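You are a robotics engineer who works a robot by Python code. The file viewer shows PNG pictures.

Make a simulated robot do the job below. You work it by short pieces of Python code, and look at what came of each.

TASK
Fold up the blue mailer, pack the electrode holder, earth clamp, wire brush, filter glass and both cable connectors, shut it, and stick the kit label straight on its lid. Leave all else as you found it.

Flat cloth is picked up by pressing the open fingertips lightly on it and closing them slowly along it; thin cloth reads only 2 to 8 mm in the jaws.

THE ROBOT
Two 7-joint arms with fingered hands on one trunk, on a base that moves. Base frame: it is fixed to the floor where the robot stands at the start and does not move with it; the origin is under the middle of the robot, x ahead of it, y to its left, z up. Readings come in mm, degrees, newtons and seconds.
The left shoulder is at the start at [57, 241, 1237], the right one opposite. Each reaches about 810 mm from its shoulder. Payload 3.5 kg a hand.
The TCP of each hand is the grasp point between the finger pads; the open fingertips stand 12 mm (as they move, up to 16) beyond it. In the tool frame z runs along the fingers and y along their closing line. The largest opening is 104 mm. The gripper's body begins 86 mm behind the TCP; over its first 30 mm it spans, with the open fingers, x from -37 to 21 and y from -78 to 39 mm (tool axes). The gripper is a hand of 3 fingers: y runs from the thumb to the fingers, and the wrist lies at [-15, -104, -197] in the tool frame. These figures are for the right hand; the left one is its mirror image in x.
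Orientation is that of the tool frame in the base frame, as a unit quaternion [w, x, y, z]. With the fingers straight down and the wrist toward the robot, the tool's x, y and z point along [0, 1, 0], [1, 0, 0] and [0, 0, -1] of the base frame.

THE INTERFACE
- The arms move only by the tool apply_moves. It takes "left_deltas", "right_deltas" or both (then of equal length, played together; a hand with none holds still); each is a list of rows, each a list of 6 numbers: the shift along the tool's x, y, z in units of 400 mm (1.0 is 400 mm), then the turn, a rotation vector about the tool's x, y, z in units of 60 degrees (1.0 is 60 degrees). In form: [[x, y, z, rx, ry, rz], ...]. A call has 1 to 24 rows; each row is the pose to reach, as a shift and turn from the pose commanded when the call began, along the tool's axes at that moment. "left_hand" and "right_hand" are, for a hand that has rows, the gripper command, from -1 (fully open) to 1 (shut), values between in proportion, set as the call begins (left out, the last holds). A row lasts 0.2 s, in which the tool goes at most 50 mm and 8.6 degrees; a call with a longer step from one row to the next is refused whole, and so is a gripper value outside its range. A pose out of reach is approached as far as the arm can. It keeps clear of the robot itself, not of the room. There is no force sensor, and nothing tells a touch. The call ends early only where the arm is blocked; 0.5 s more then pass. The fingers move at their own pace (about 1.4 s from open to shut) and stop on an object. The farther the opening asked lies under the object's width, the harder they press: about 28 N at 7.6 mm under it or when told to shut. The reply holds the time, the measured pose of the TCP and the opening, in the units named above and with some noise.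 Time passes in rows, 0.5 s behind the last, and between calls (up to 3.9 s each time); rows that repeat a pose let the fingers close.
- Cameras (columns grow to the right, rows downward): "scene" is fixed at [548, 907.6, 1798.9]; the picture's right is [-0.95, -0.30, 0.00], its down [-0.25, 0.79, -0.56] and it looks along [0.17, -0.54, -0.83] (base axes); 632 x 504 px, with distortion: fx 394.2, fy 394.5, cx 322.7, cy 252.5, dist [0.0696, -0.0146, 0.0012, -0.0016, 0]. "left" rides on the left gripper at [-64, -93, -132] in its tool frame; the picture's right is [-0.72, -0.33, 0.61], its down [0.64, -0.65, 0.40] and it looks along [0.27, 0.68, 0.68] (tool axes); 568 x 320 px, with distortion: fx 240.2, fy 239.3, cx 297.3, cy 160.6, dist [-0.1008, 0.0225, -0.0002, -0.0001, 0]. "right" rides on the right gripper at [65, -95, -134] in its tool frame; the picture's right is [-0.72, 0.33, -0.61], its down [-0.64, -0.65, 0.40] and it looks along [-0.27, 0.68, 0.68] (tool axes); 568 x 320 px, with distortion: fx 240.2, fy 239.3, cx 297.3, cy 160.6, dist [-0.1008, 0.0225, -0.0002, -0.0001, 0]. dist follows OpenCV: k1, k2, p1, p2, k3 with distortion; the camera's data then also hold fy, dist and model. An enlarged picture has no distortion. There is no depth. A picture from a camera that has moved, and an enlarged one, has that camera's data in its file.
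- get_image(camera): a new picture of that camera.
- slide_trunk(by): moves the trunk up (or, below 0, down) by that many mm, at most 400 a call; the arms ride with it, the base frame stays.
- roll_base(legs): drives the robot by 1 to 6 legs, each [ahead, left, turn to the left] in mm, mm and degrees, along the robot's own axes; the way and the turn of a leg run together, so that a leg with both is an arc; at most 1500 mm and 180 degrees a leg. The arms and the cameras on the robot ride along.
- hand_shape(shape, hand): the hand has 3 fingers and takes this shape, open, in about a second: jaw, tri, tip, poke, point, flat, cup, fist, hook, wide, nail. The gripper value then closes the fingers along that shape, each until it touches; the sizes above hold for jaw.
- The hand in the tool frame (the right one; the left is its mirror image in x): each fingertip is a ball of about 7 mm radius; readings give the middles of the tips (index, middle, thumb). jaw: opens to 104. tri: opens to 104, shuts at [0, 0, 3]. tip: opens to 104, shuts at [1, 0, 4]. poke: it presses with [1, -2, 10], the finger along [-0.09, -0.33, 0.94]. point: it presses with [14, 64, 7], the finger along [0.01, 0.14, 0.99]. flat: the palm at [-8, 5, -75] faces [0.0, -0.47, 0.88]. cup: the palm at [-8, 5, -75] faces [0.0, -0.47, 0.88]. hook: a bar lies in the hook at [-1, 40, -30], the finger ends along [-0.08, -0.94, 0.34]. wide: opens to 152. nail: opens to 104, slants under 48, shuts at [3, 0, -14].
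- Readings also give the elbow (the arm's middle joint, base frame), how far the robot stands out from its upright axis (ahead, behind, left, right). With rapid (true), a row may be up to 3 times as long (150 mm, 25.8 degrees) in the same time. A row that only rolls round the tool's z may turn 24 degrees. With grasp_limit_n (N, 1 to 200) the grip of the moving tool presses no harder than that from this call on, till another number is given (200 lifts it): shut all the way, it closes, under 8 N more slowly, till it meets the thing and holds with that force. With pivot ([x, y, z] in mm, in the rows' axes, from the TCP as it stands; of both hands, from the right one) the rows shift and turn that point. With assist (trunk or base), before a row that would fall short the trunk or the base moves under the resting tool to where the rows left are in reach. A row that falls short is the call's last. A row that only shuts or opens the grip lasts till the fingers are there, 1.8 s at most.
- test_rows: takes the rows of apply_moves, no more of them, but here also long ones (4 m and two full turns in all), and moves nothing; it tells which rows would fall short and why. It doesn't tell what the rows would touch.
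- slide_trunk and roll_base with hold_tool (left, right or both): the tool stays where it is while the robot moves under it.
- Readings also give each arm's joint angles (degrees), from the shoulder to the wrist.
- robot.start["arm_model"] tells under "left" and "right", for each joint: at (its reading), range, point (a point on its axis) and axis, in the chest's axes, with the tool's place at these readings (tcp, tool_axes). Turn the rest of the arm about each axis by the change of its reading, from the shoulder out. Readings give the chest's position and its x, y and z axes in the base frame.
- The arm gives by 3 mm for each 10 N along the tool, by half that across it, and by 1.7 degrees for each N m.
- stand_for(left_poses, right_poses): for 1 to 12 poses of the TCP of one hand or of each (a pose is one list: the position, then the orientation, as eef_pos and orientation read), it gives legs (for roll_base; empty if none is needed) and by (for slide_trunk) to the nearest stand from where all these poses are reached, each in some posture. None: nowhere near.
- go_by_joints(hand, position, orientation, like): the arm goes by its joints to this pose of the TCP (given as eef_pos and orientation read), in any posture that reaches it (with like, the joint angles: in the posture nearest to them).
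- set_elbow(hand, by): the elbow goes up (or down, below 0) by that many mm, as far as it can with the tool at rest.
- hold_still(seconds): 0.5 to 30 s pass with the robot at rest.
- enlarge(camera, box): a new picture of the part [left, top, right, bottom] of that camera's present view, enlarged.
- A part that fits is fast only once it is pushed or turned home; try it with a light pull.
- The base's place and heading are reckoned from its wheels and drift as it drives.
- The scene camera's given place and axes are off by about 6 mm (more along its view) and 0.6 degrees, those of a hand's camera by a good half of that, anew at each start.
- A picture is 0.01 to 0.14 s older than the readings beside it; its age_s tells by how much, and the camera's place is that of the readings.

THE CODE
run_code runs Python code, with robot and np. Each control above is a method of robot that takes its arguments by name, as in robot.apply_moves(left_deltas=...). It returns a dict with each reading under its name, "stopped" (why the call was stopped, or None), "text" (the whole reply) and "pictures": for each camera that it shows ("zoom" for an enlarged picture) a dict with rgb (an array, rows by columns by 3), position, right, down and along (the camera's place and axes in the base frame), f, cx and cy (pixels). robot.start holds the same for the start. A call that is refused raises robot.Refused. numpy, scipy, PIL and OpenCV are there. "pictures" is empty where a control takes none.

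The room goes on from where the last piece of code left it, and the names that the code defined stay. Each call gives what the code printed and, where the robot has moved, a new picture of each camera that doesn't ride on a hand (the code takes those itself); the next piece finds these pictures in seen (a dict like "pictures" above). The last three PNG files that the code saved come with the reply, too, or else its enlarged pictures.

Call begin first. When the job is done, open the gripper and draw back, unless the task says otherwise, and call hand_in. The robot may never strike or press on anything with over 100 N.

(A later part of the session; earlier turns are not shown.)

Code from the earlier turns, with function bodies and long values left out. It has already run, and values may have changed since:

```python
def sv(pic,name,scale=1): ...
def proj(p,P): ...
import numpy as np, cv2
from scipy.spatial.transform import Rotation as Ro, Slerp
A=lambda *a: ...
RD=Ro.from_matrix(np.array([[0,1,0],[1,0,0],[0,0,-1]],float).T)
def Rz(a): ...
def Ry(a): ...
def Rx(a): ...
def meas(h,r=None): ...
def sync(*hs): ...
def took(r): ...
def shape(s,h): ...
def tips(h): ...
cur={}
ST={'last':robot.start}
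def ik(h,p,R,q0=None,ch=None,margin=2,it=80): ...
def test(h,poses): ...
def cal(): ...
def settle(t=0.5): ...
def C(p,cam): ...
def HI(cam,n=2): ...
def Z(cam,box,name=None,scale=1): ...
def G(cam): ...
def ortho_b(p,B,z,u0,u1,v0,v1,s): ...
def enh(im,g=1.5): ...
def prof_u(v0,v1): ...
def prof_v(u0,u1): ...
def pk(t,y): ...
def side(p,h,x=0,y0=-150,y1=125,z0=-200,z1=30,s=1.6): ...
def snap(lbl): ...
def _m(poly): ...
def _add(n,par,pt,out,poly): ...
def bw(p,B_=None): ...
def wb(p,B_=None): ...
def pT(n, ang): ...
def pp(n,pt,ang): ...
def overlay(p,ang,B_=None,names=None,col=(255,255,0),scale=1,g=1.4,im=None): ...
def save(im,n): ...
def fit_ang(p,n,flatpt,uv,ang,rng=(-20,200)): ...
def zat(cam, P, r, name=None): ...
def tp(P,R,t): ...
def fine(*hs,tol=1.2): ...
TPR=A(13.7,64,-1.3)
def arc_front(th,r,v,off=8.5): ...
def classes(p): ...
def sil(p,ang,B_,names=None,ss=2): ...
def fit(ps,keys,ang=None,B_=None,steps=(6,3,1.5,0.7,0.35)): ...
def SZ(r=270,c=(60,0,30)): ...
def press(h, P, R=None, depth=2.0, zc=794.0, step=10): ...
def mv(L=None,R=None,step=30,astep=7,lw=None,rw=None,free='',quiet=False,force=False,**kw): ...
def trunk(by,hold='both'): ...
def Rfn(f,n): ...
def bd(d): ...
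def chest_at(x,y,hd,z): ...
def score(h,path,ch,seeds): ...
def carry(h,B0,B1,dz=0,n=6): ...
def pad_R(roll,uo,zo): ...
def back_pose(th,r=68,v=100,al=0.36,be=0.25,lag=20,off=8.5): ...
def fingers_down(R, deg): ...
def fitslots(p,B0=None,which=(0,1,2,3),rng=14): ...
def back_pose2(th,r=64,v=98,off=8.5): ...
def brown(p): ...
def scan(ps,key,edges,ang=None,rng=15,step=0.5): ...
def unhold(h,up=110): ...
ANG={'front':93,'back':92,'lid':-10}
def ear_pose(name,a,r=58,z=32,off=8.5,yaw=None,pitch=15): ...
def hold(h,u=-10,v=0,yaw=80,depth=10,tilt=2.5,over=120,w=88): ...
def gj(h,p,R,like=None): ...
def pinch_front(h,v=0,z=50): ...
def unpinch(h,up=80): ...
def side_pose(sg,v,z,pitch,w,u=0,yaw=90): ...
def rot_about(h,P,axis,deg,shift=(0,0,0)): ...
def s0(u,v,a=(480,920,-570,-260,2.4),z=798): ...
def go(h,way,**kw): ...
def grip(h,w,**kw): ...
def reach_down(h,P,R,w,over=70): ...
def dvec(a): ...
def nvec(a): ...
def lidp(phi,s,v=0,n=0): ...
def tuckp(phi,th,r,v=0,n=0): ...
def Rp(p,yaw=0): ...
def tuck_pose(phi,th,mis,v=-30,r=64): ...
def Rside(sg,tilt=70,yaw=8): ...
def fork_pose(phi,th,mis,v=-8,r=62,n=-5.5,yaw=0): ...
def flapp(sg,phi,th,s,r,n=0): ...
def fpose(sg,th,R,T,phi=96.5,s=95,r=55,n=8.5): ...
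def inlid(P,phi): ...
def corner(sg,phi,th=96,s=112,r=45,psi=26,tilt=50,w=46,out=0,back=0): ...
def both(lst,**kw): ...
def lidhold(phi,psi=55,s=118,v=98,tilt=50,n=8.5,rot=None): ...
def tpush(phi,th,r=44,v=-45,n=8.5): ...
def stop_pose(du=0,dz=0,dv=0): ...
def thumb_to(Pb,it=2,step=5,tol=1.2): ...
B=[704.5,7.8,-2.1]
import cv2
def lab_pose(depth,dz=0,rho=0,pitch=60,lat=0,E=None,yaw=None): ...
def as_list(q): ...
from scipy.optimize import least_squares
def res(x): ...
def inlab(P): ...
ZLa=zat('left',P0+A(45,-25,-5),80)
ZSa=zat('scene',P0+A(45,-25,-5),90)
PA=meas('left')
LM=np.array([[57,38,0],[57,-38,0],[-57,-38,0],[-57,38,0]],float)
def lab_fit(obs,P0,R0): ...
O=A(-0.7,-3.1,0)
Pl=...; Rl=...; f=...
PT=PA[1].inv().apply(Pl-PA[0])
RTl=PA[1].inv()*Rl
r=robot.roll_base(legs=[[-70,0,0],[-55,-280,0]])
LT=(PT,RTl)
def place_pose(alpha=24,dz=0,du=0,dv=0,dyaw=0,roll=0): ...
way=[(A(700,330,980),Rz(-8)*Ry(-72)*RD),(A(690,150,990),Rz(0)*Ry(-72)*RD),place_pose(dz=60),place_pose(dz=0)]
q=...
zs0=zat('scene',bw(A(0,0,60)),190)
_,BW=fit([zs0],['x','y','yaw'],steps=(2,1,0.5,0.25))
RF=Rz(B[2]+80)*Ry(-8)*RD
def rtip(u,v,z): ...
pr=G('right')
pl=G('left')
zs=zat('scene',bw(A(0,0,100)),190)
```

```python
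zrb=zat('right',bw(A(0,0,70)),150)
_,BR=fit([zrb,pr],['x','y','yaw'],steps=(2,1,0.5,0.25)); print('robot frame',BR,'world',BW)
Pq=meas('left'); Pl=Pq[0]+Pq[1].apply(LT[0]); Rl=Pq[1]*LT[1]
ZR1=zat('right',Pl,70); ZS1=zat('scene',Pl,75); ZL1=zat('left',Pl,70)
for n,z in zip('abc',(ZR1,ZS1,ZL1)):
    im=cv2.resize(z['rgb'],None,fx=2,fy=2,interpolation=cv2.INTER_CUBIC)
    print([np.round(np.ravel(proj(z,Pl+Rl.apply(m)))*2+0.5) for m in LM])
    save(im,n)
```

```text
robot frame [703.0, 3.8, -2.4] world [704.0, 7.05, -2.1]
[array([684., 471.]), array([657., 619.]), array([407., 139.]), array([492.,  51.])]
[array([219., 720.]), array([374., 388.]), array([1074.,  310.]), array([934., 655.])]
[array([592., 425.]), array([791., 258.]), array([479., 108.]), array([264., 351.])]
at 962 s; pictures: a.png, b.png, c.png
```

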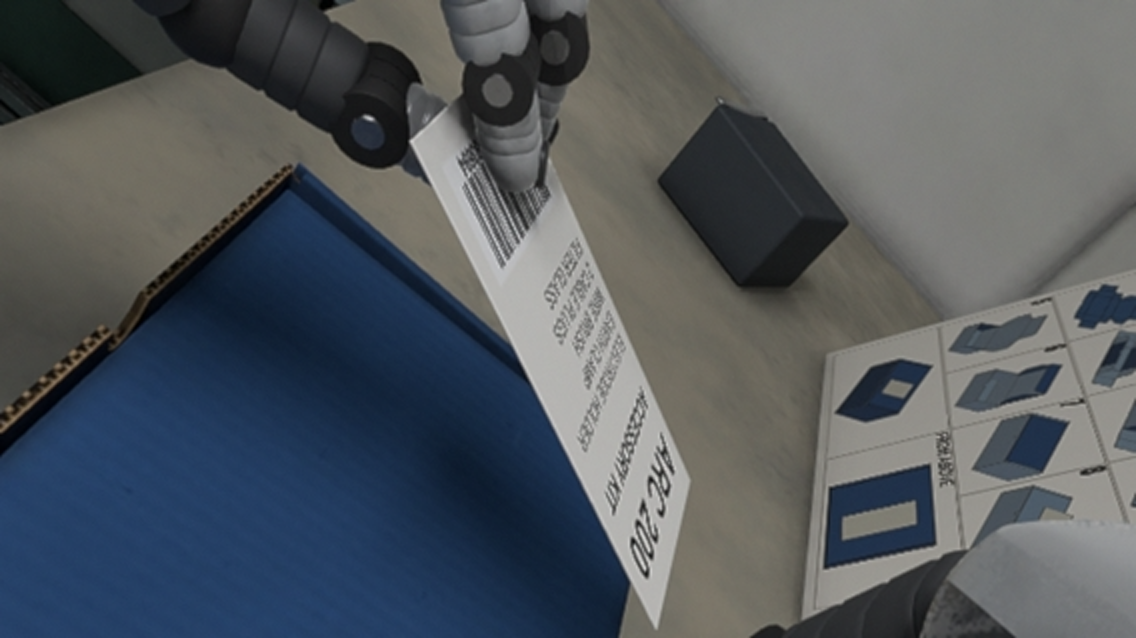

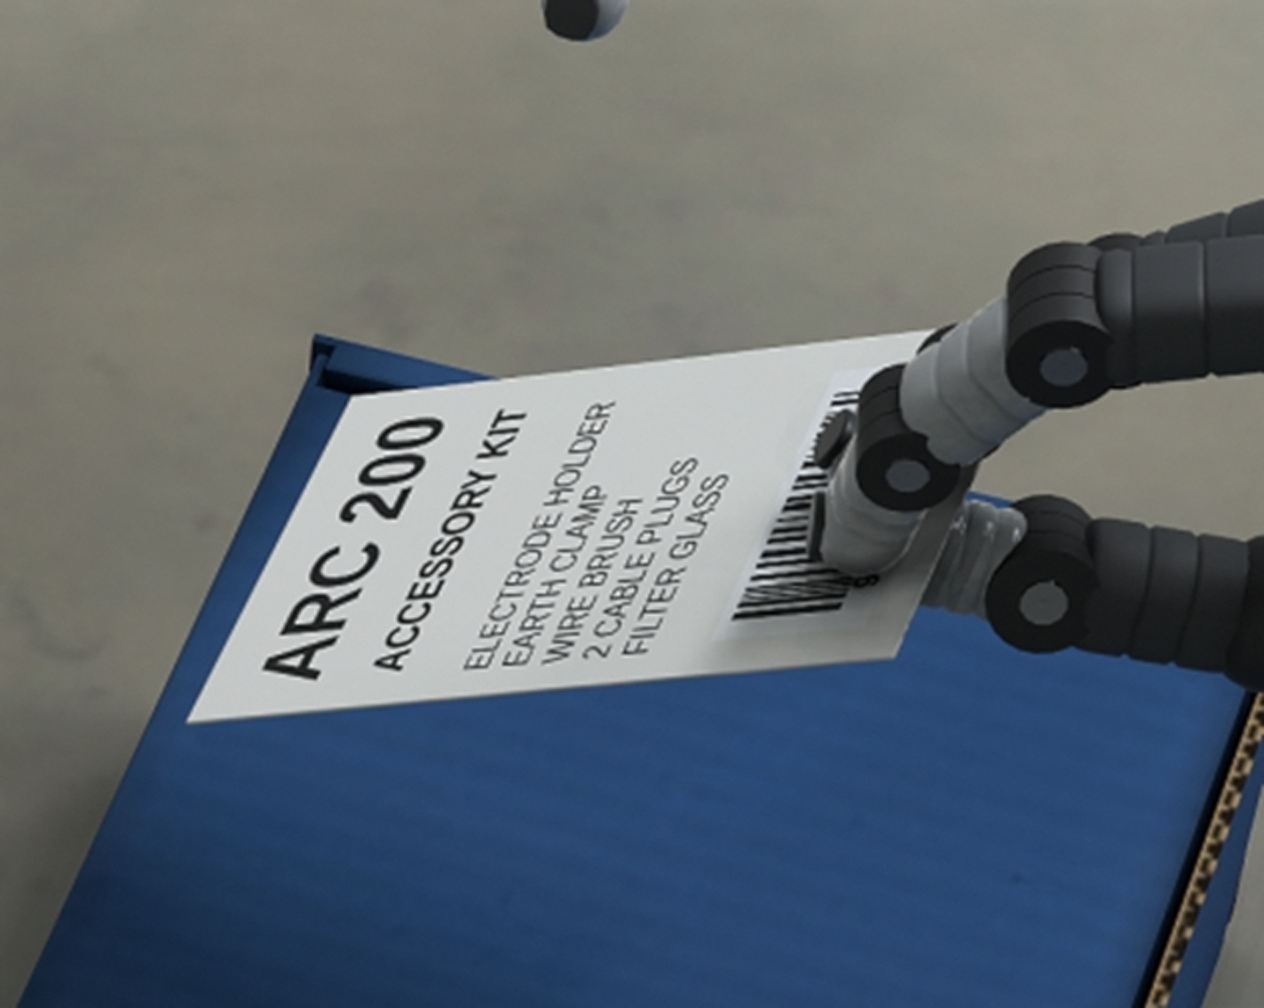

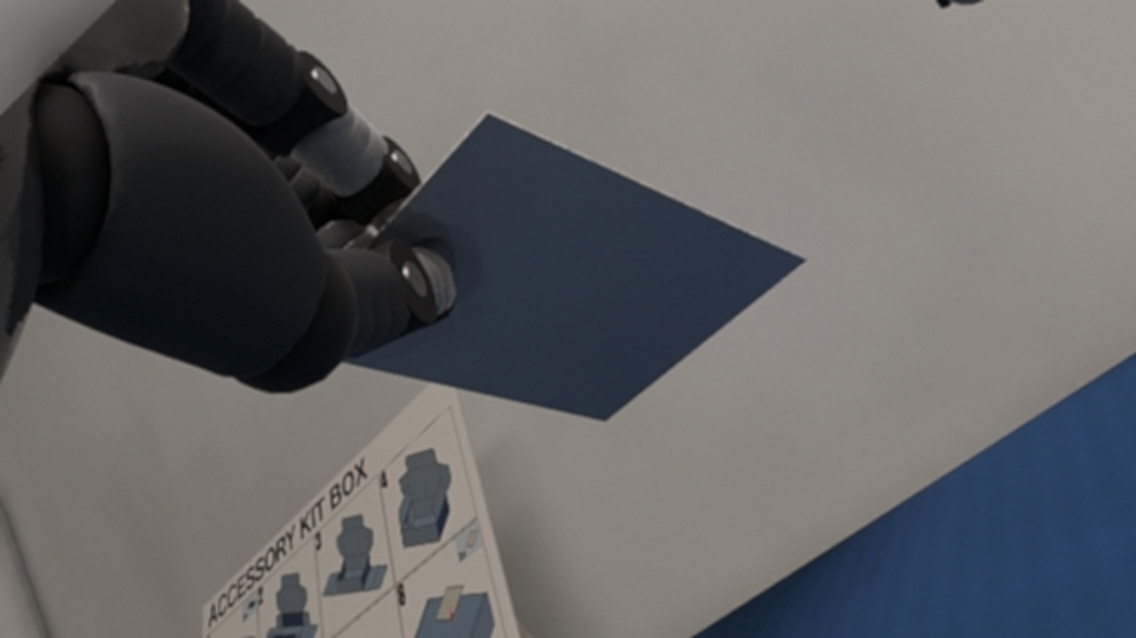

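```python
B=list(BR)
def lab_fit_b(obs,P0,R0):
    # obs: (pic, Bframe, {corner:uv at 2x})
    def res(x):
        R=Ro.from_rotvec(x[3:])*R0; out=[]
        for pic,Bf,pts in obs:
            for i,uv in pts.items():
                out+=list(np.ravel(proj(pic,bw(P0+x[:3]+R.apply(LM[i]),Bf)))*2+0.5-np.array(uv))
        return np.array(out)
    r=least_squares(res,np.zeros(6),x_scale=[1,1,1,.01,.01,.01])
    return P0+r.x[:3],Ro.from_rotvec(r.x[3:])*R0,r.fun
oR=(ZR1,BR,{0:(691,482),1:(657,630),2:(411,141)}); oS=(ZS1,BW,{0:(186,721),1:(352,397),3:(896,657)}); oL=(ZL1,BR,{0:(605,421),1:(806,260),2:(488,112)})
for o in ([oR,oS,oL],[oR,oS],[oL,oS],[oR,oL]):
    Pb,Rb_,f=lab_fit_b(o,wb(Pl),Ry(24)); print(Pb,Rb_.as_euler('ZYX',degrees=True),np.round(np.abs(f).max(),1),'far',Pb+Rb_.apply([57,0,0]))
Pb,Rb_,f=lab_fit_b([oR,oS,oL],wb(Pl),Ry(24))
LT=(Pq[1].inv().apply(bw(Pb)-Pq[0]),Pq[1].inv()*Rz(B[2])*Rb_); print(LT[0])
print('tips in label frame',[np.round(Rb_.inv().apply(wb(t)-Pb),1) for t in tips('left')])
save(ZL1['rgb'],'a')
```

```text
[  5.9 -18.4 166.2] [-1.3 24.8  0.8] 7.1 far [ 57.7 -19.6 142.3]
[  5.8 -17.9 166.6] [-1.3 24.7  0.9] 4.1 far [ 57.6 -19.1 142.8]
[  6.3 -18.8 165.8] [-1.1 24.8  0.8] 2.3 far [ 58.1 -19.8 141.9]
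[  5.4 -18.6 166. ] [-1.4 24.8  0.7] 5.3 far [ 57.1 -19.8 142. ]
[-10.2  -4.7  47.1]
tips in label frame [array([-44.1,  -4. ,   3.2]), array([-49. ,  11.9,   4.8]), array([-46.3,   0.9,  -8.4])]
at 962 s; pictures: a.png
```

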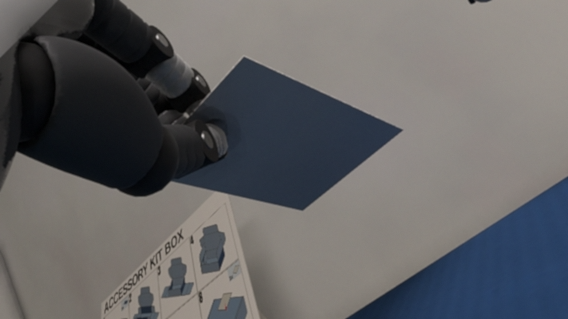

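```python
RF=Rz(B[2]+80)*Ry(-8)*RD
sync('left','right')
mv(L=place_pose(dz=4),R=rtip(46,-21,113),step=22)
Pq=meas('left'); Pl=Pq[0]+Pq[1].apply(LT[0]); Rl=Pq[1]*LT[1]
print(wb(Pl+Rl.apply([57,0,0])))
ZR1=zat('right',Pl+A(-15,0,0),85); ZS1=zat('scene',Pl,75); ZL1=zat('left',Pl,70)
for n,z in zip('abc',(ZR1,ZS1,ZL1)):
    im=cv2.resize(z['rgb'],None,fx=2,fy=2,interpolation=cv2.INTER_CUBIC)
    print([np.round(np.ravel(proj(z,bw(wb(Pl+Rl.apply(m)),BW if z is ZS1 else BR)))*2+0.5) for m in LM])
    save(im,n)
```

```text
L pos [663.7 -13.8 910.3] dev [1.9 1.4 0.7] ang [0.3 0.1 0.4] w 0.7 j [ 57   8 -89  98 113  99 -98]
R pos [745.3 -82.5 882.3] dev [-2.6  1.3 -0.5] ang [-0.1 -0.3 -0. ] w 0.1 j [ 105   25 -102   63  134  -51  -58]
[ 58.3 -18.1  88.7]
[array([720., 418.]), array([696., 568.]), array([464., 246.]), array([562., 133.])]
[array([206., 732.]), array([356., 398.]), array([1046.,  328.]), array([912., 675.])]
[array([594., 423.]), array([797., 260.]), array([473., 112.]), array([262., 349.])]
at 964 s; pictures: scene, a.png, b.png, c.png
```

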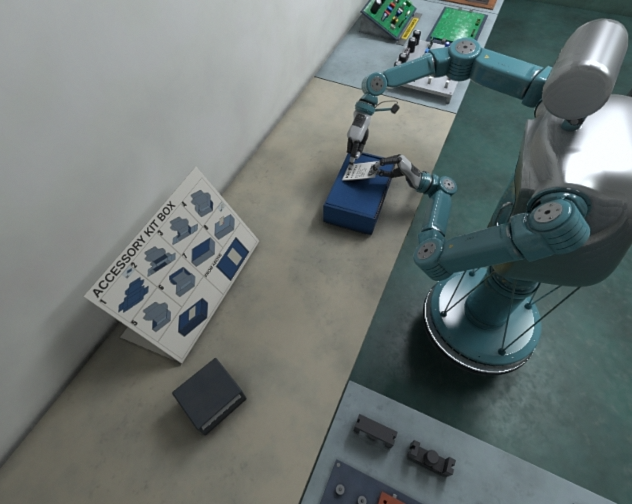

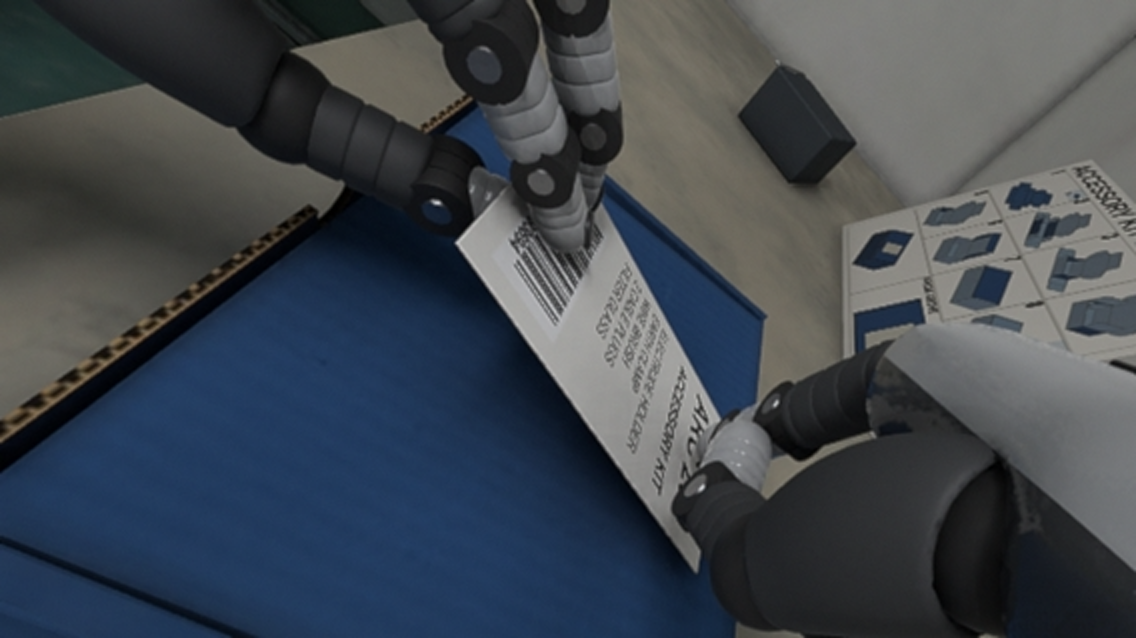

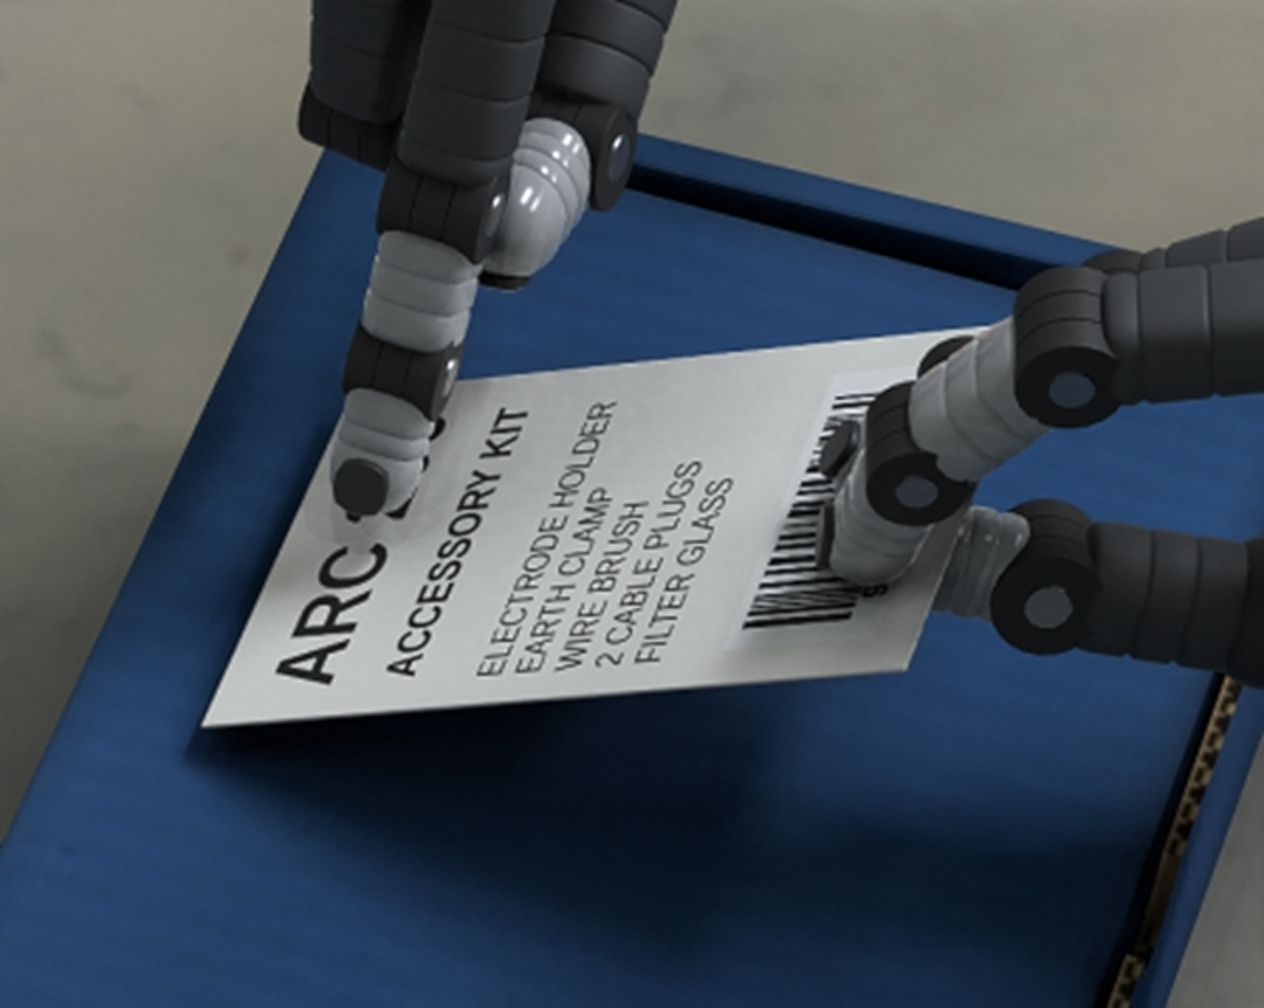

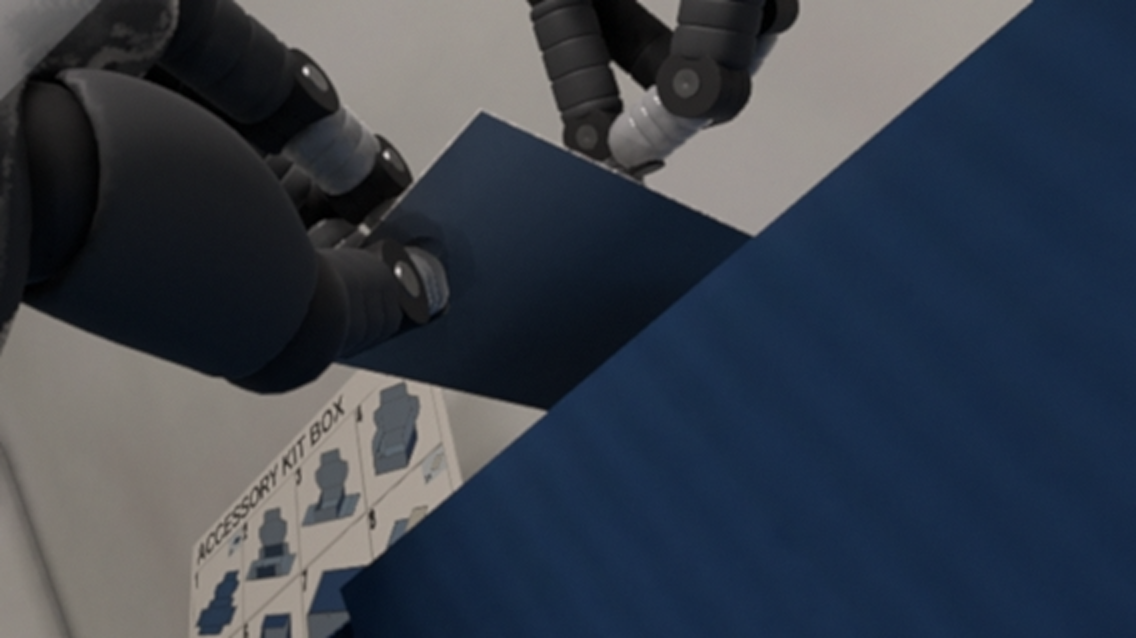

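```python
Pb,Rb_,f=lab_fit_b([(ZR1,BR,{1:(697,573),2:(456,243)}),(ZS1,BW,{0:(201,728),3:(906,670)}),(ZL1,BR,{2:(482,111)})],wb(Pl),Ry(24))
e=Rb_.as_euler('ZYX',degrees=True); print(Pb,e,np.round(f,1),'far',Pb+Rb_.apply([57,0,0]))
LT=(Pq[1].inv().apply(bw(Pb)-Pq[0]),Pq[1].inv()*Rz(B[2])*Rb_)
sync('left','right')
mv(L=[place_pose(dz=3),place_pose(dz=-1.5)],R=[rtip(46,-20.5,108),rtip(46,-20.5,103)],step=3,astep=1)
go('right',rtip(46,-20.5,95),step=3)
print(wb(tips('right')[0]))
Pq=meas('left'); Pl=Pq[0]+Pq[1].apply(LT[0]); Rl=Pq[1]*LT[1]
print(wb(Pl+Rl.apply([57,0,0])))
ZR1=zat('right',Pl+A(-15,0,0),85); ZS1=zat('scene',Pl,75)
for n,z in zip('ab',(ZR1,ZS1)):
    im=cv2.resize(z['rgb'],None,fx=2,fy=2,interpolation=cv2.INTER_CUBIC)
    print([np.round(np.ravel(proj(z,bw(wb(Pl+Rl.apply(m)),BW if z is ZS1 else BR)))*2+0.5) for m in LM])
    save(im,n)
```

```text
[  6.7 -19.5 111.6] [ 0.1 24.2  1. ] [-3.  -0.7  5.1  7.1  2.6 -2.8  1.5  0.9 -4.5  1.7] far [ 58.7 -19.3  88.3]
L pos [663.  -14.2 903.9] dev [ 1.6  0.5 -0.6] ang [ 0.1 -0.2 -0.4] w 0.3 j [ 56   8 -89  97 112  99 -96]
R pos [748.2 -83.6 873. ] dev [ 0.3 -0.3  0.2] ang [-0.1 -0.3 -0. ] w 0.1 j [ 103   24 -101   61  133  -51  -59]
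R pos [749.9 -82.6 864.5] dev [ 2.   0.7 -0.3] ang [ 0.2 -0.2 -0.2] w 96.1 j [ 102   24 -101   61  133  -50  -60]
[ 48.6 -21.3  93.4]
[ 58.3 -20.5  82.1]
[array([713., 385.]), array([692., 528.]), array([462., 191.]), array([560.,  96.])]
[array([202., 722.]), array([359., 386.]), array([1052.,  326.]), array([910., 676.])]
at 967 s; pictures: scene, a.png, b.png
```

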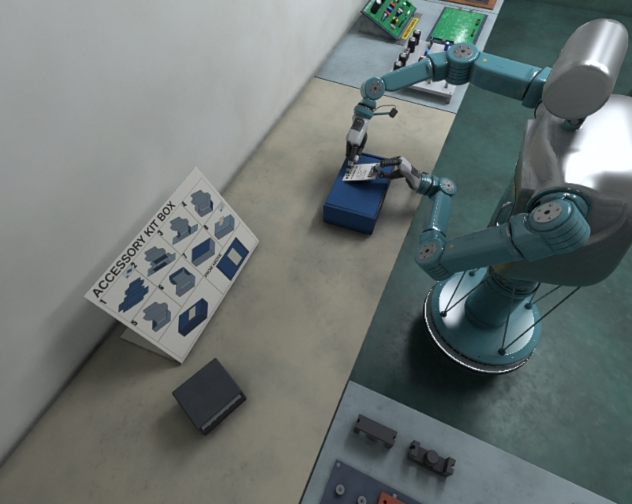

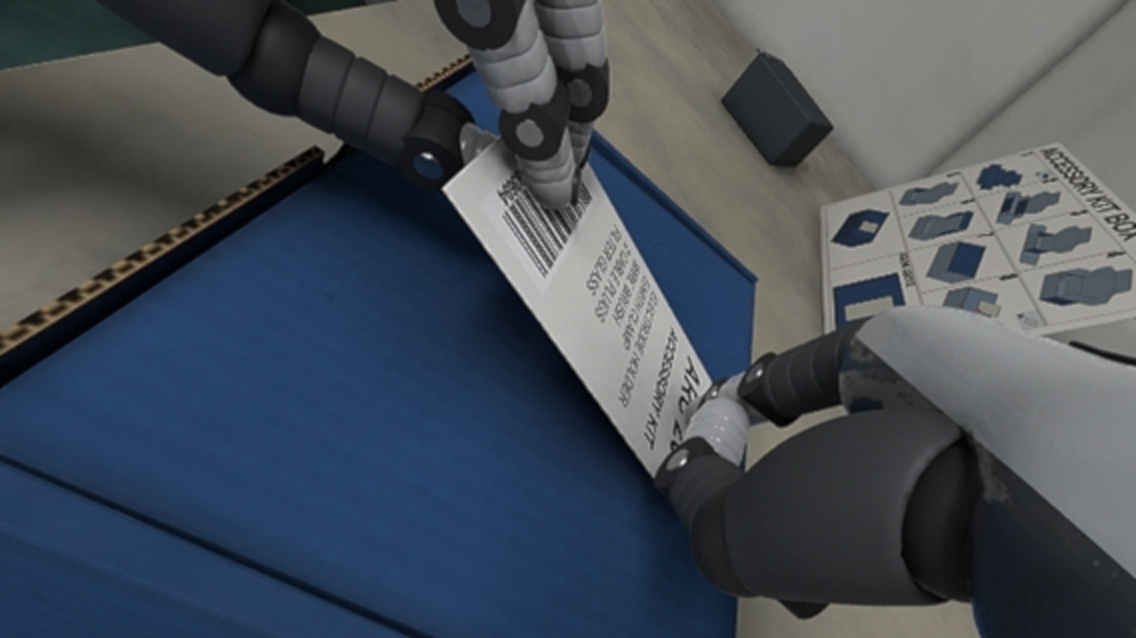

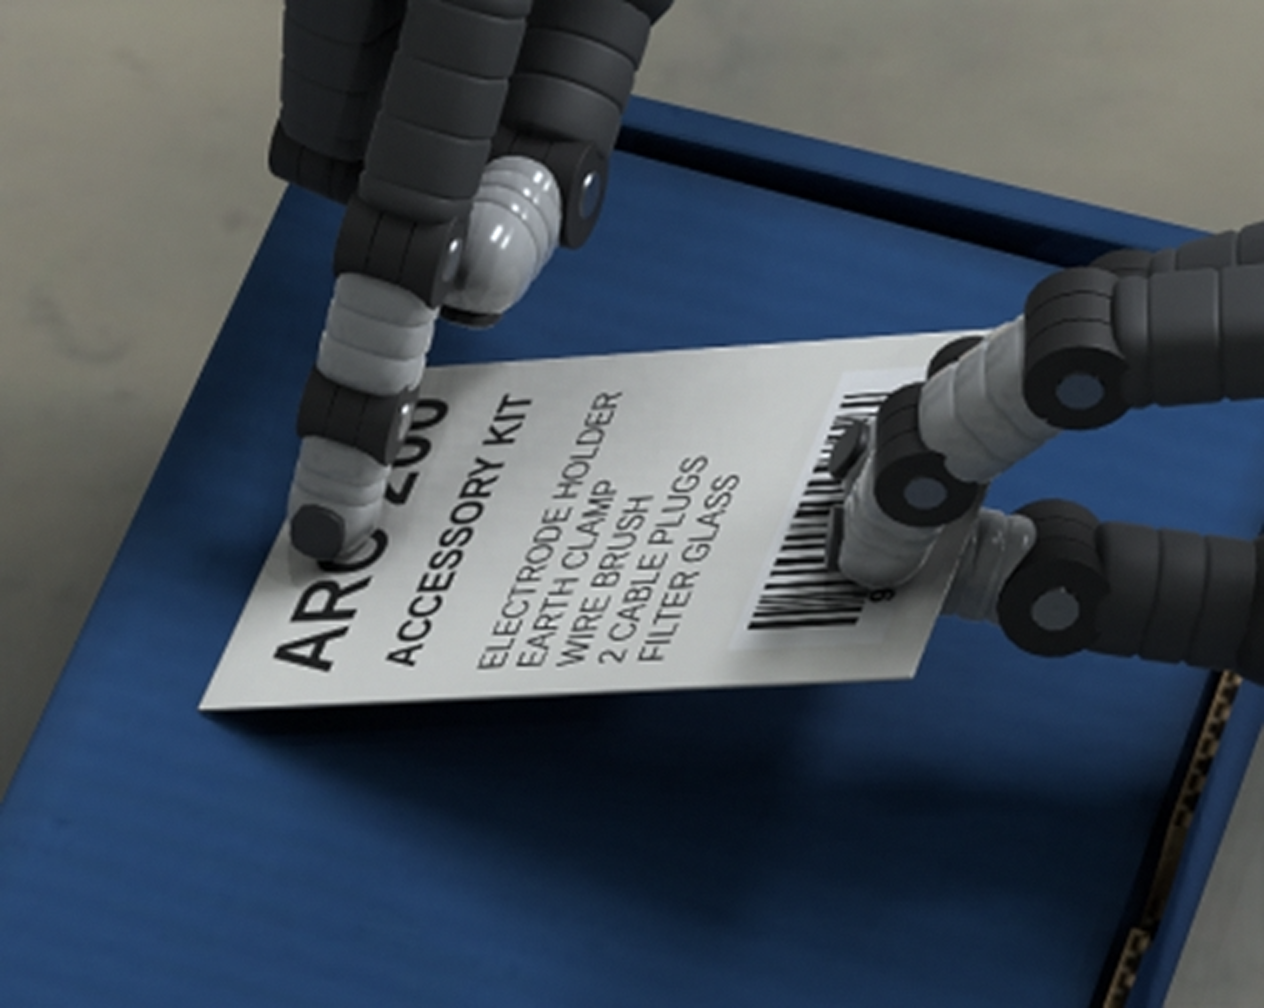

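```python
go('right',rtip(46,-20.5,93.5),step=2,quiet=True)
grip('left',12,grasp_limit_n=200)
sv(zat('scene',bw(A(0,-20,95),BW),85),'a',1)
p,R=cur['left']
mv(L=[(p+bd([-8,0,1]),R),(p+bd([-18,0,-1]),R),(p+bd([-36,0,-3]),R)],R=[rtip(46,-20.5,92.5),rtip(46,-20.5,91),rtip(46,-20.5,90)],step=3)
print(wb(tips('right')[0]))
sv(zat('scene',bw(A(0,-20,90),BW),110),'b',2)
sv(zat('right',bw(A(-10,-20,90)),85),'c',2)
```

```text
L pos [663.  -14.1 903.8] dev [ 1.6  0.6 -0.7] ang [ 0.1 -0.2 -0.4] w 9.5 j [ 56   8 -89  97 112  99 -96]
L pos [626.2 -13.3 900. ] dev [ 0.8 -0.1 -1.5] ang [ 0.1 -0.2 -0.4] w 13.1 j [  48    8  -86  102  104   97 -101]
R pos [750.5 -83.7 860.7] dev [ 2.6 -0.4  0.9] ang [ 0.1 -0.2 -0.2] w 0.3 j [ 102   24 -101   60  133  -50  -60]
[ 48.4 -22.5  89.4]
at 973 s; pictures: scene, a.png, b.png, c.png
```

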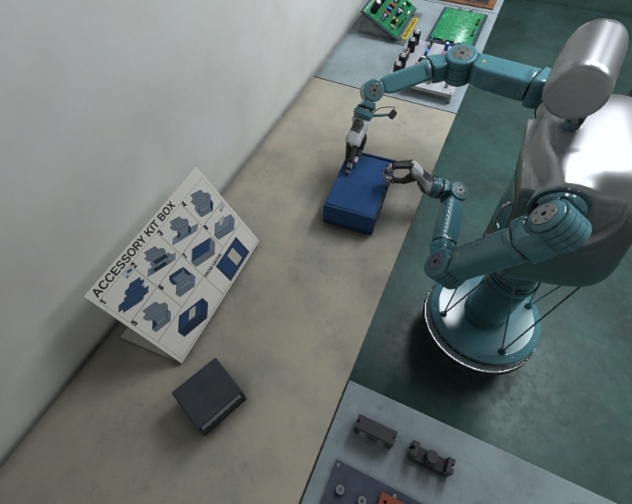

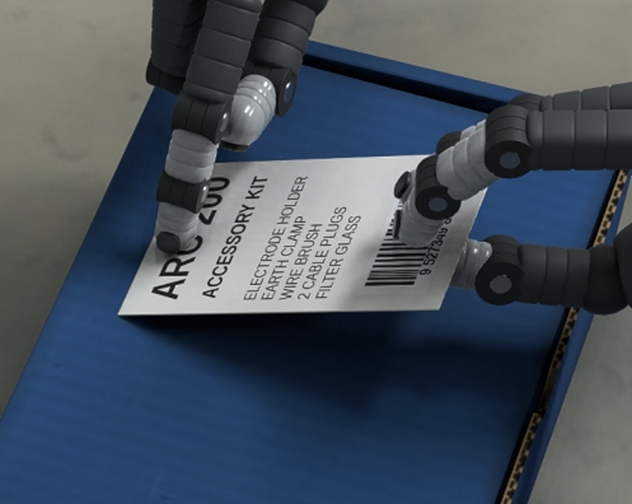

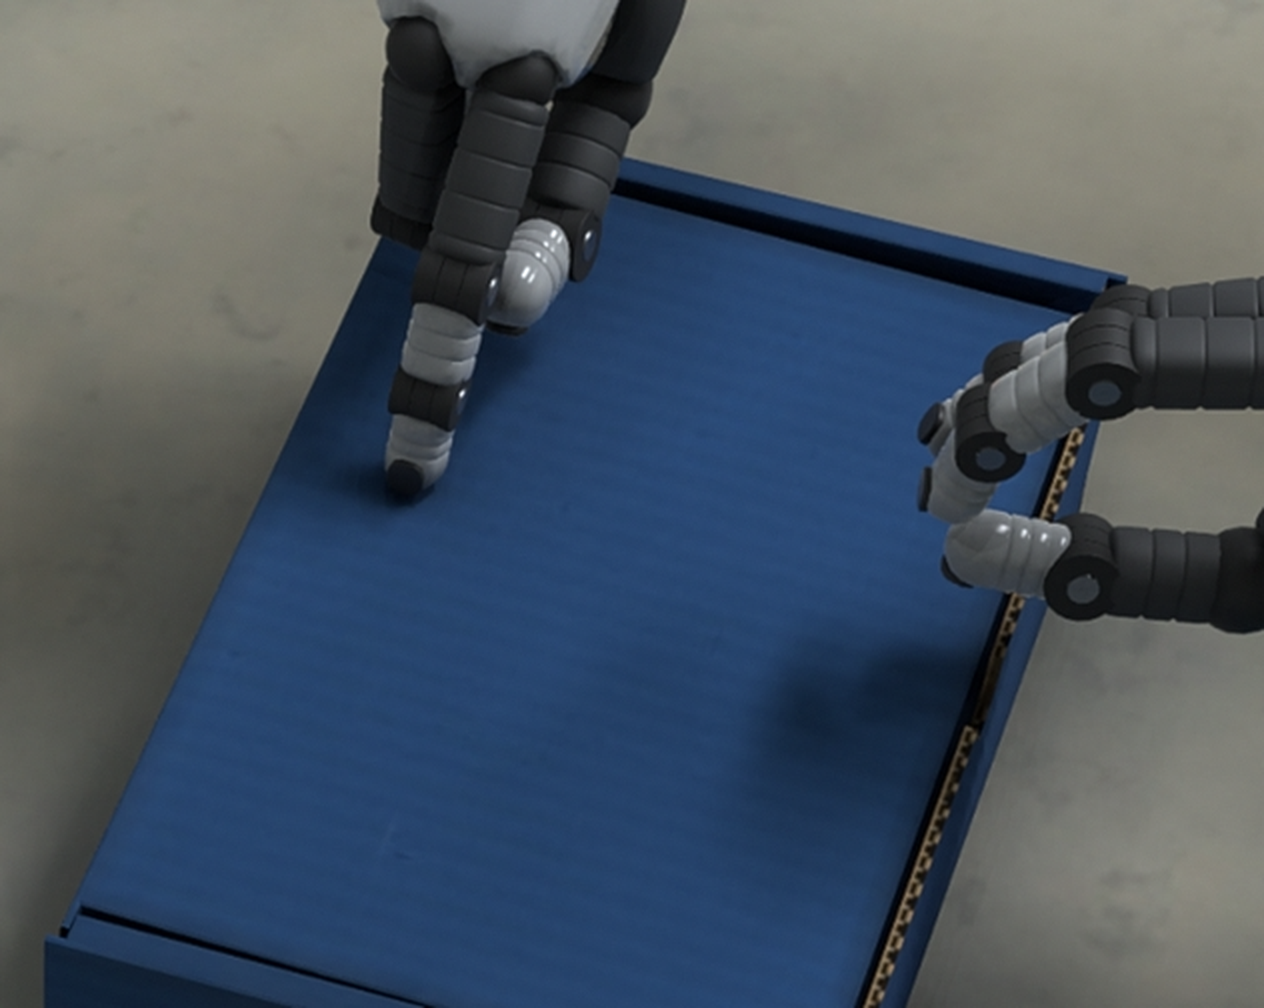

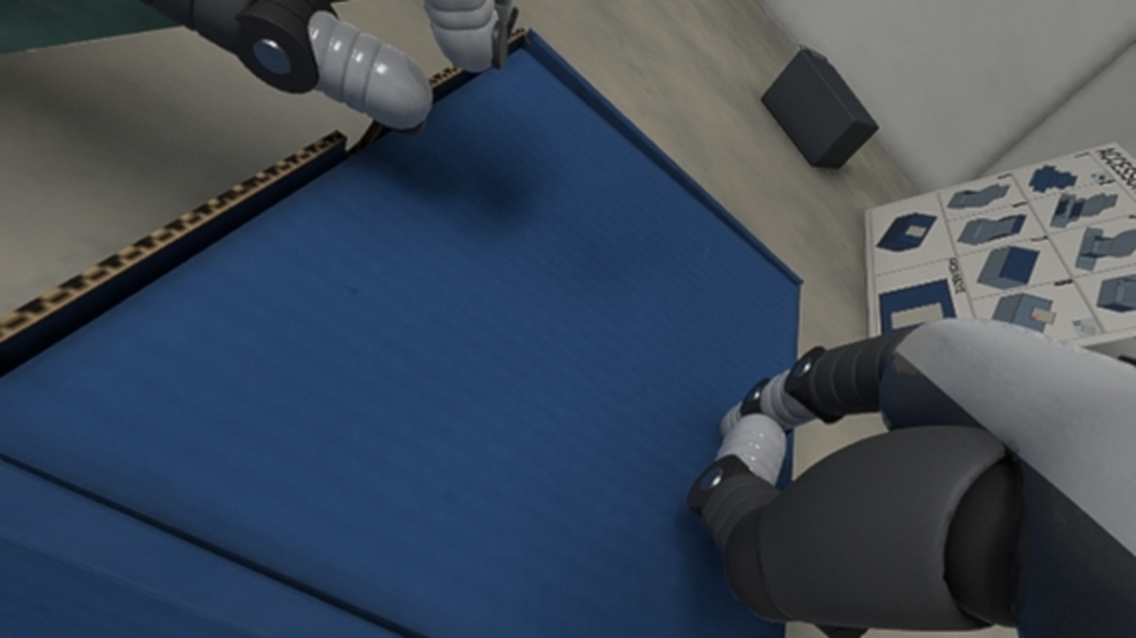

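```python
H=HI('scene',2)
print(type(H), H['rgb'].shape if isinstance(H,dict) else None)
save(enh(H['rgb'],1.2),'a')
sv(G('left'),'b',2); sv(G('right'),'c',2)
```

```text
<class 'dict'> (1008, 1264, 3)
at 973 s; pictures: a.png, b.png, c.png
```

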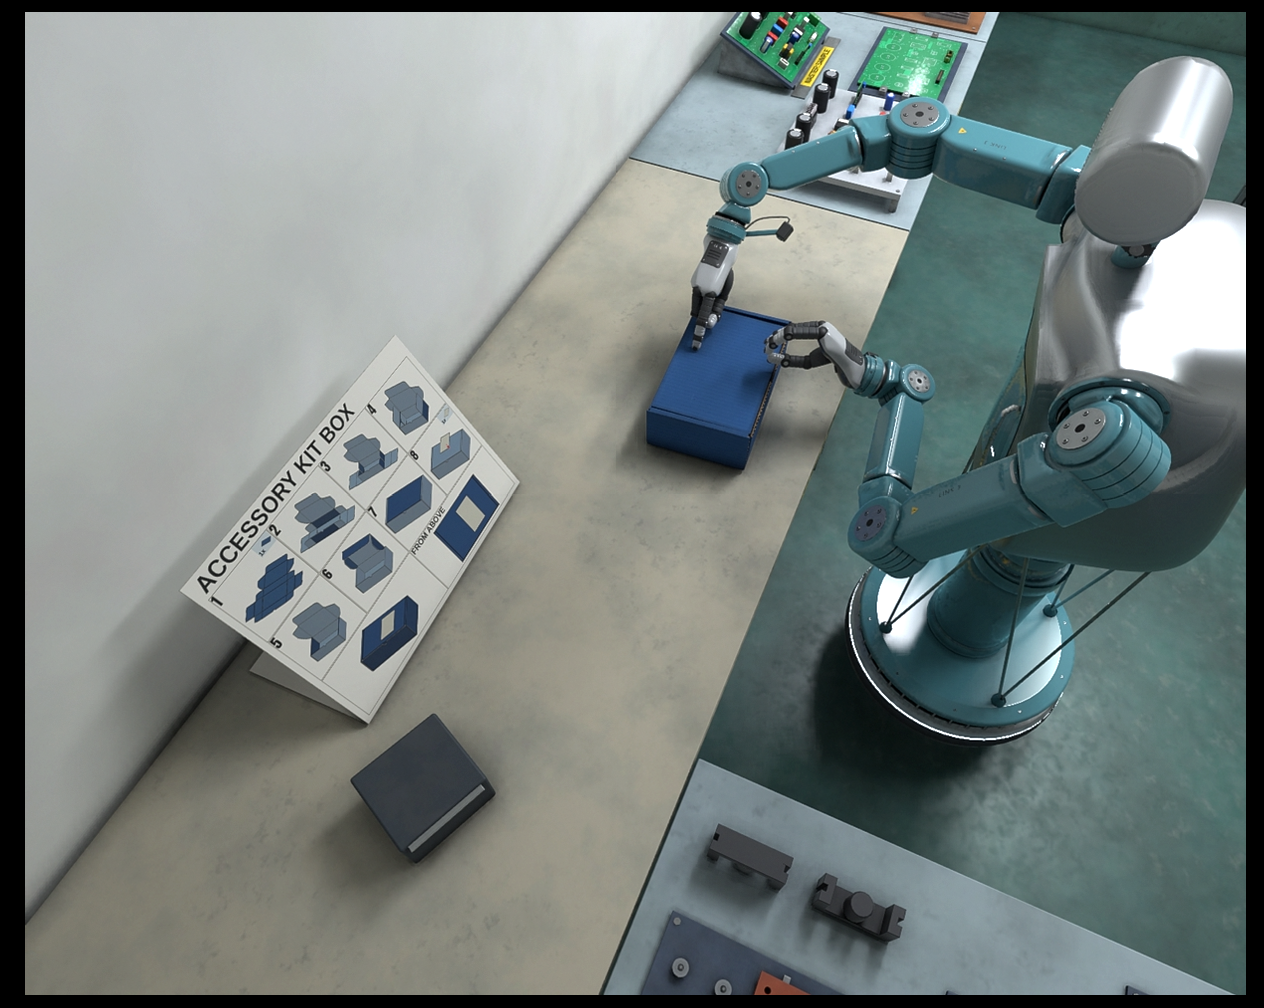

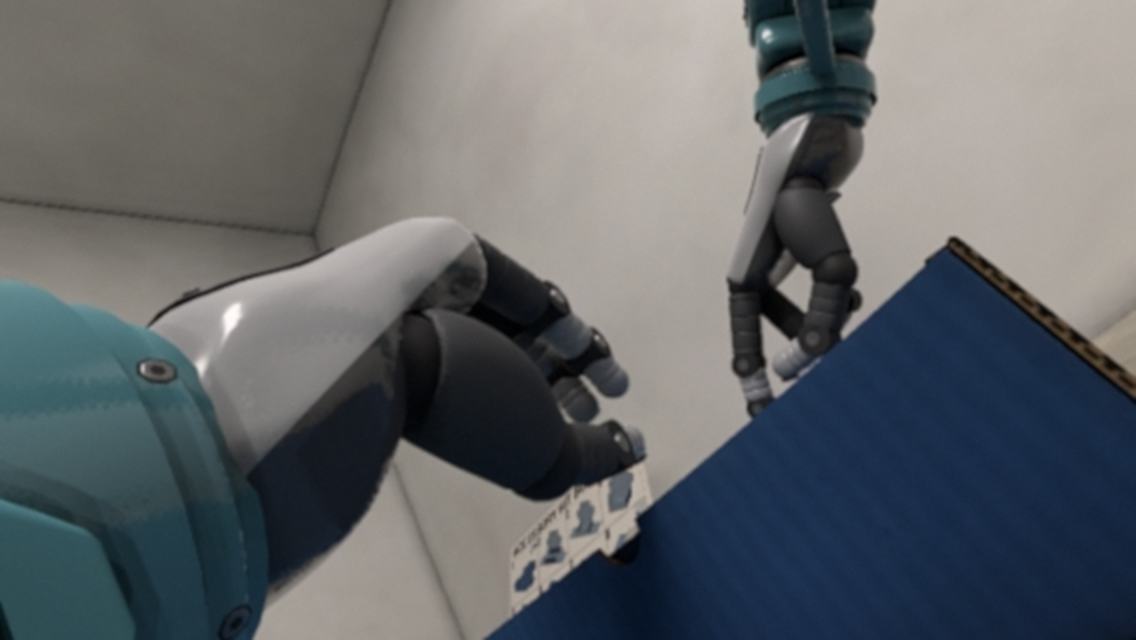

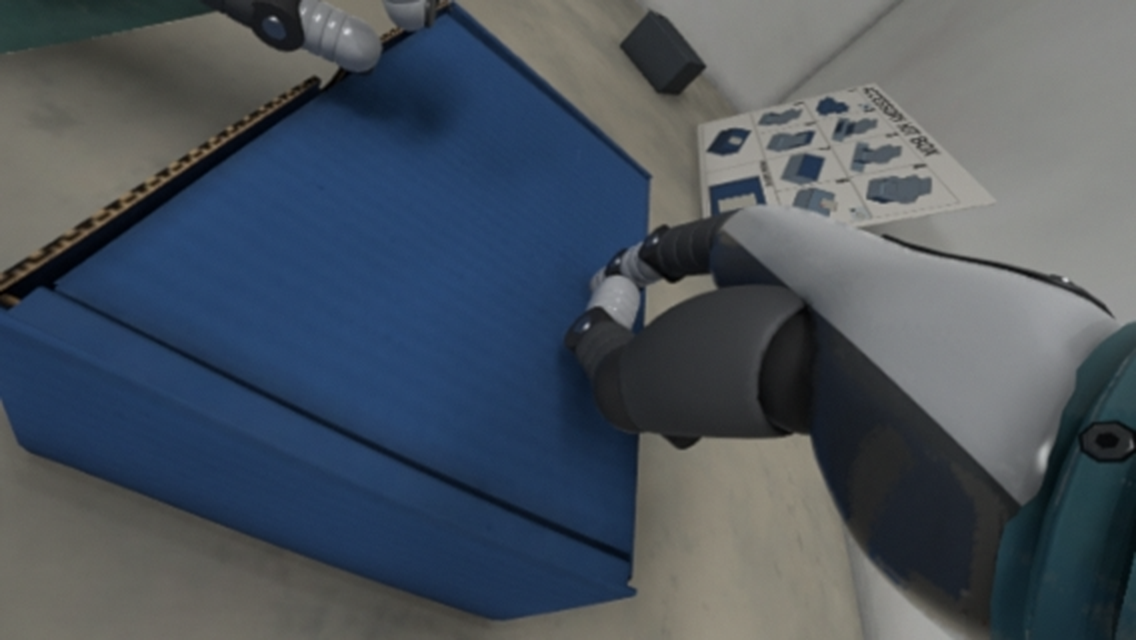

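```python
go('right',[rtip(46,-20.5,97),rtip(46,-20.5,130)],step=4,quiet=True)
settle(1.0)
sv(zat('scene',bw(A(0,-20,85),BW),110),'a',2)
sv(zat('right',bw(A(-10,-20,85)),85),'b',2)
```

```text
at 976 s; pictures: scene, a.png, b.png
```

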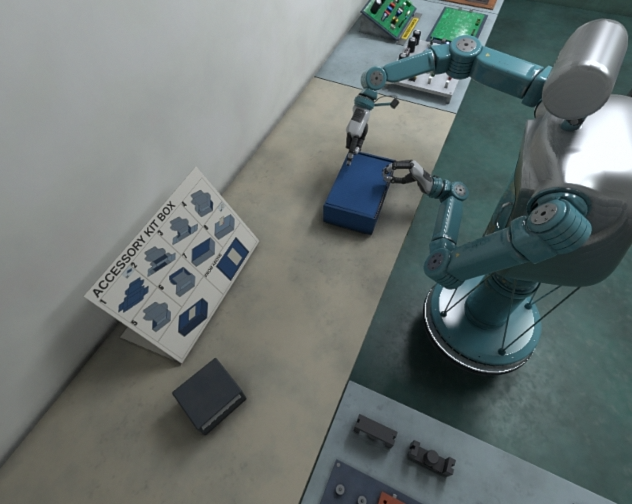

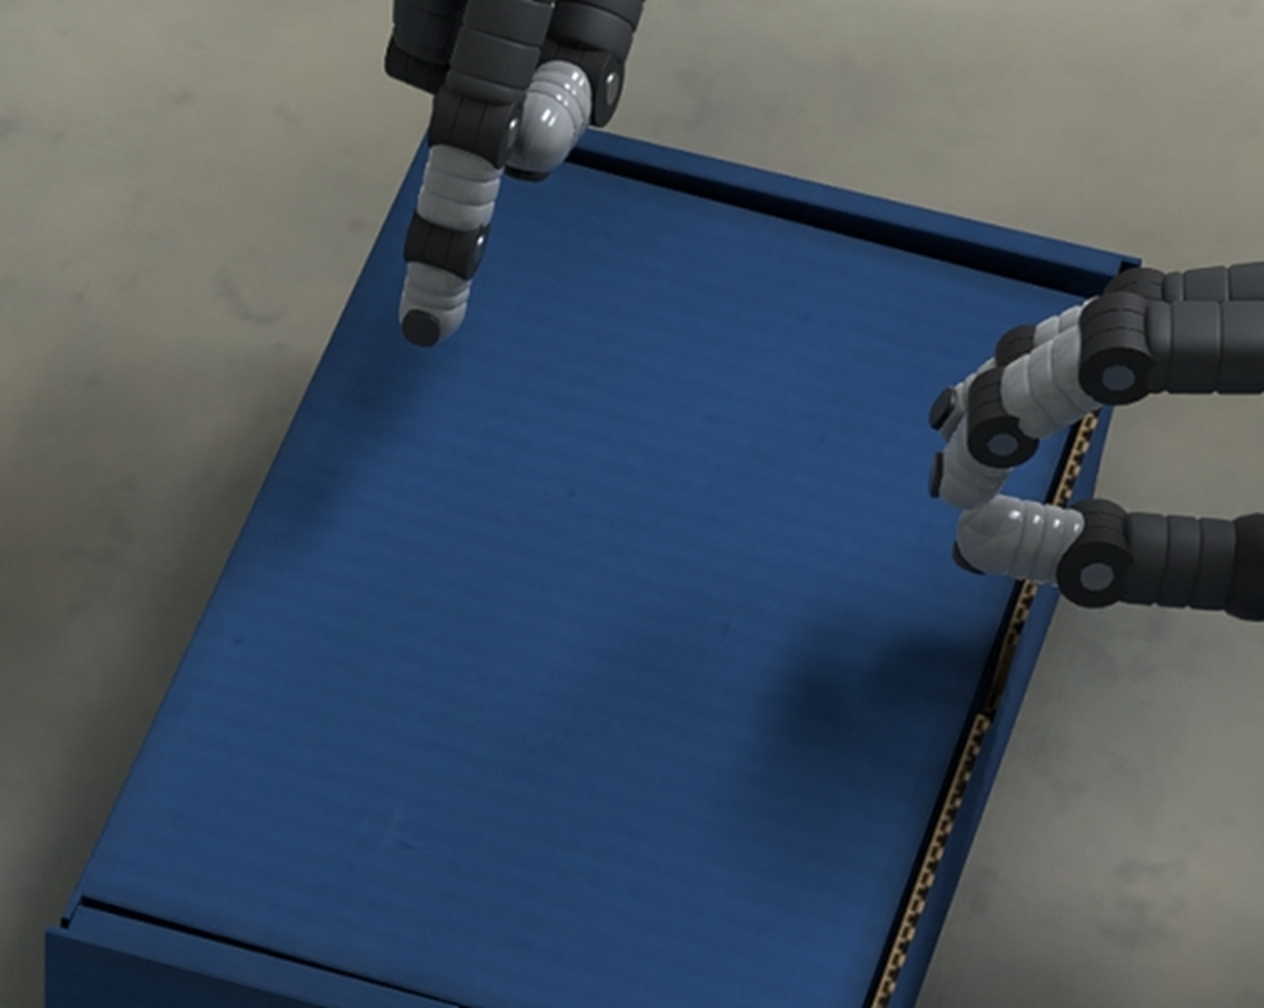

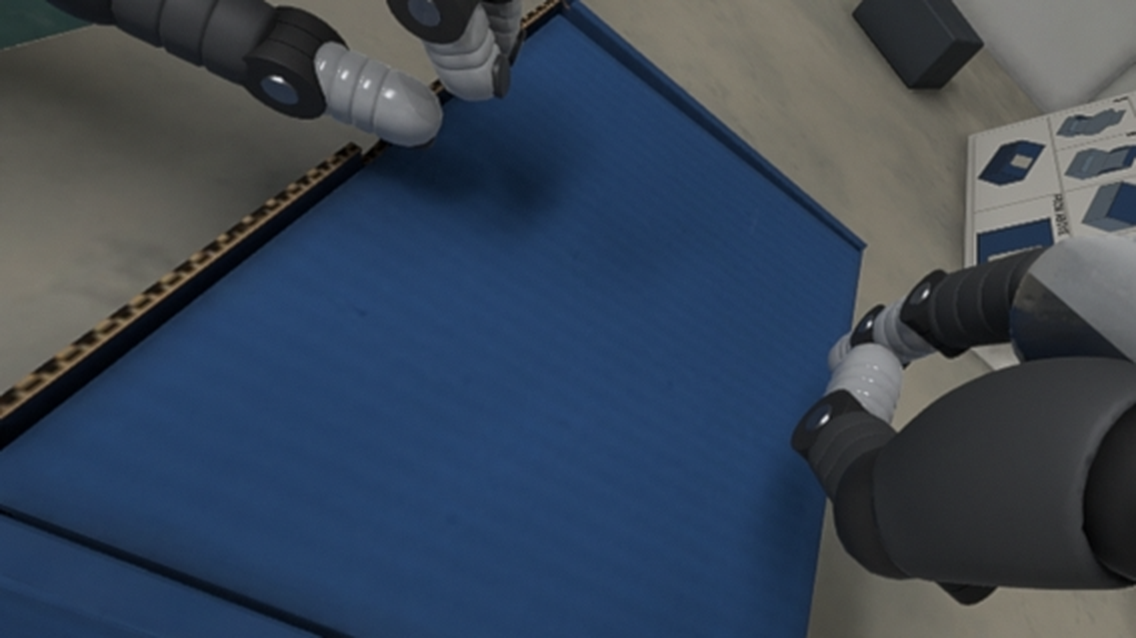

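```python
p,R=cur['left']
mv(L=[(p+A(-10,0,60),R),(A(660,150,1010),Rz(0)*Ry(-60)*RD)],R=[rtip(40,-100,190),(A(640,-300,1020),Rz(60)*RD)],lw=104,quiet=True)
shape('jaw','right')
ims=[G('right')['rgb']]
print(test('right',[(A(560,-380,1050),Rz(-20)*Ry(15)*RD)]), test('left',[(A(620,260,1050),Rz(-40)*Ry(-20)*RD),(A(560,300,1050),Rz(-80)*Ry(10)*RD)]))
```

```text
every row is in reach
right fingertips at the last pose, as now bent (base frame): [[614.0, -392.0, 1032.0], [611.0, -409.0, 1031.0], [508.0, -360.0, 1064.0]] left hand would fall short: row 1, 2 (row 1: joint 4 at its end (1 is at the shoulder); short by 116.0 mm and 52.0 degrees; another posture of the arm reaches the last pose; with assist the robot looks for a place from which the rows are in reach)
left fingertips at the last pose, as now bent (base frame): [[565.0, 242.0, 1035.0], [582.0, 245.0, 1034.0], [551.0, 358.0, 1057.0]]
at 980 s; pictures: scene
```

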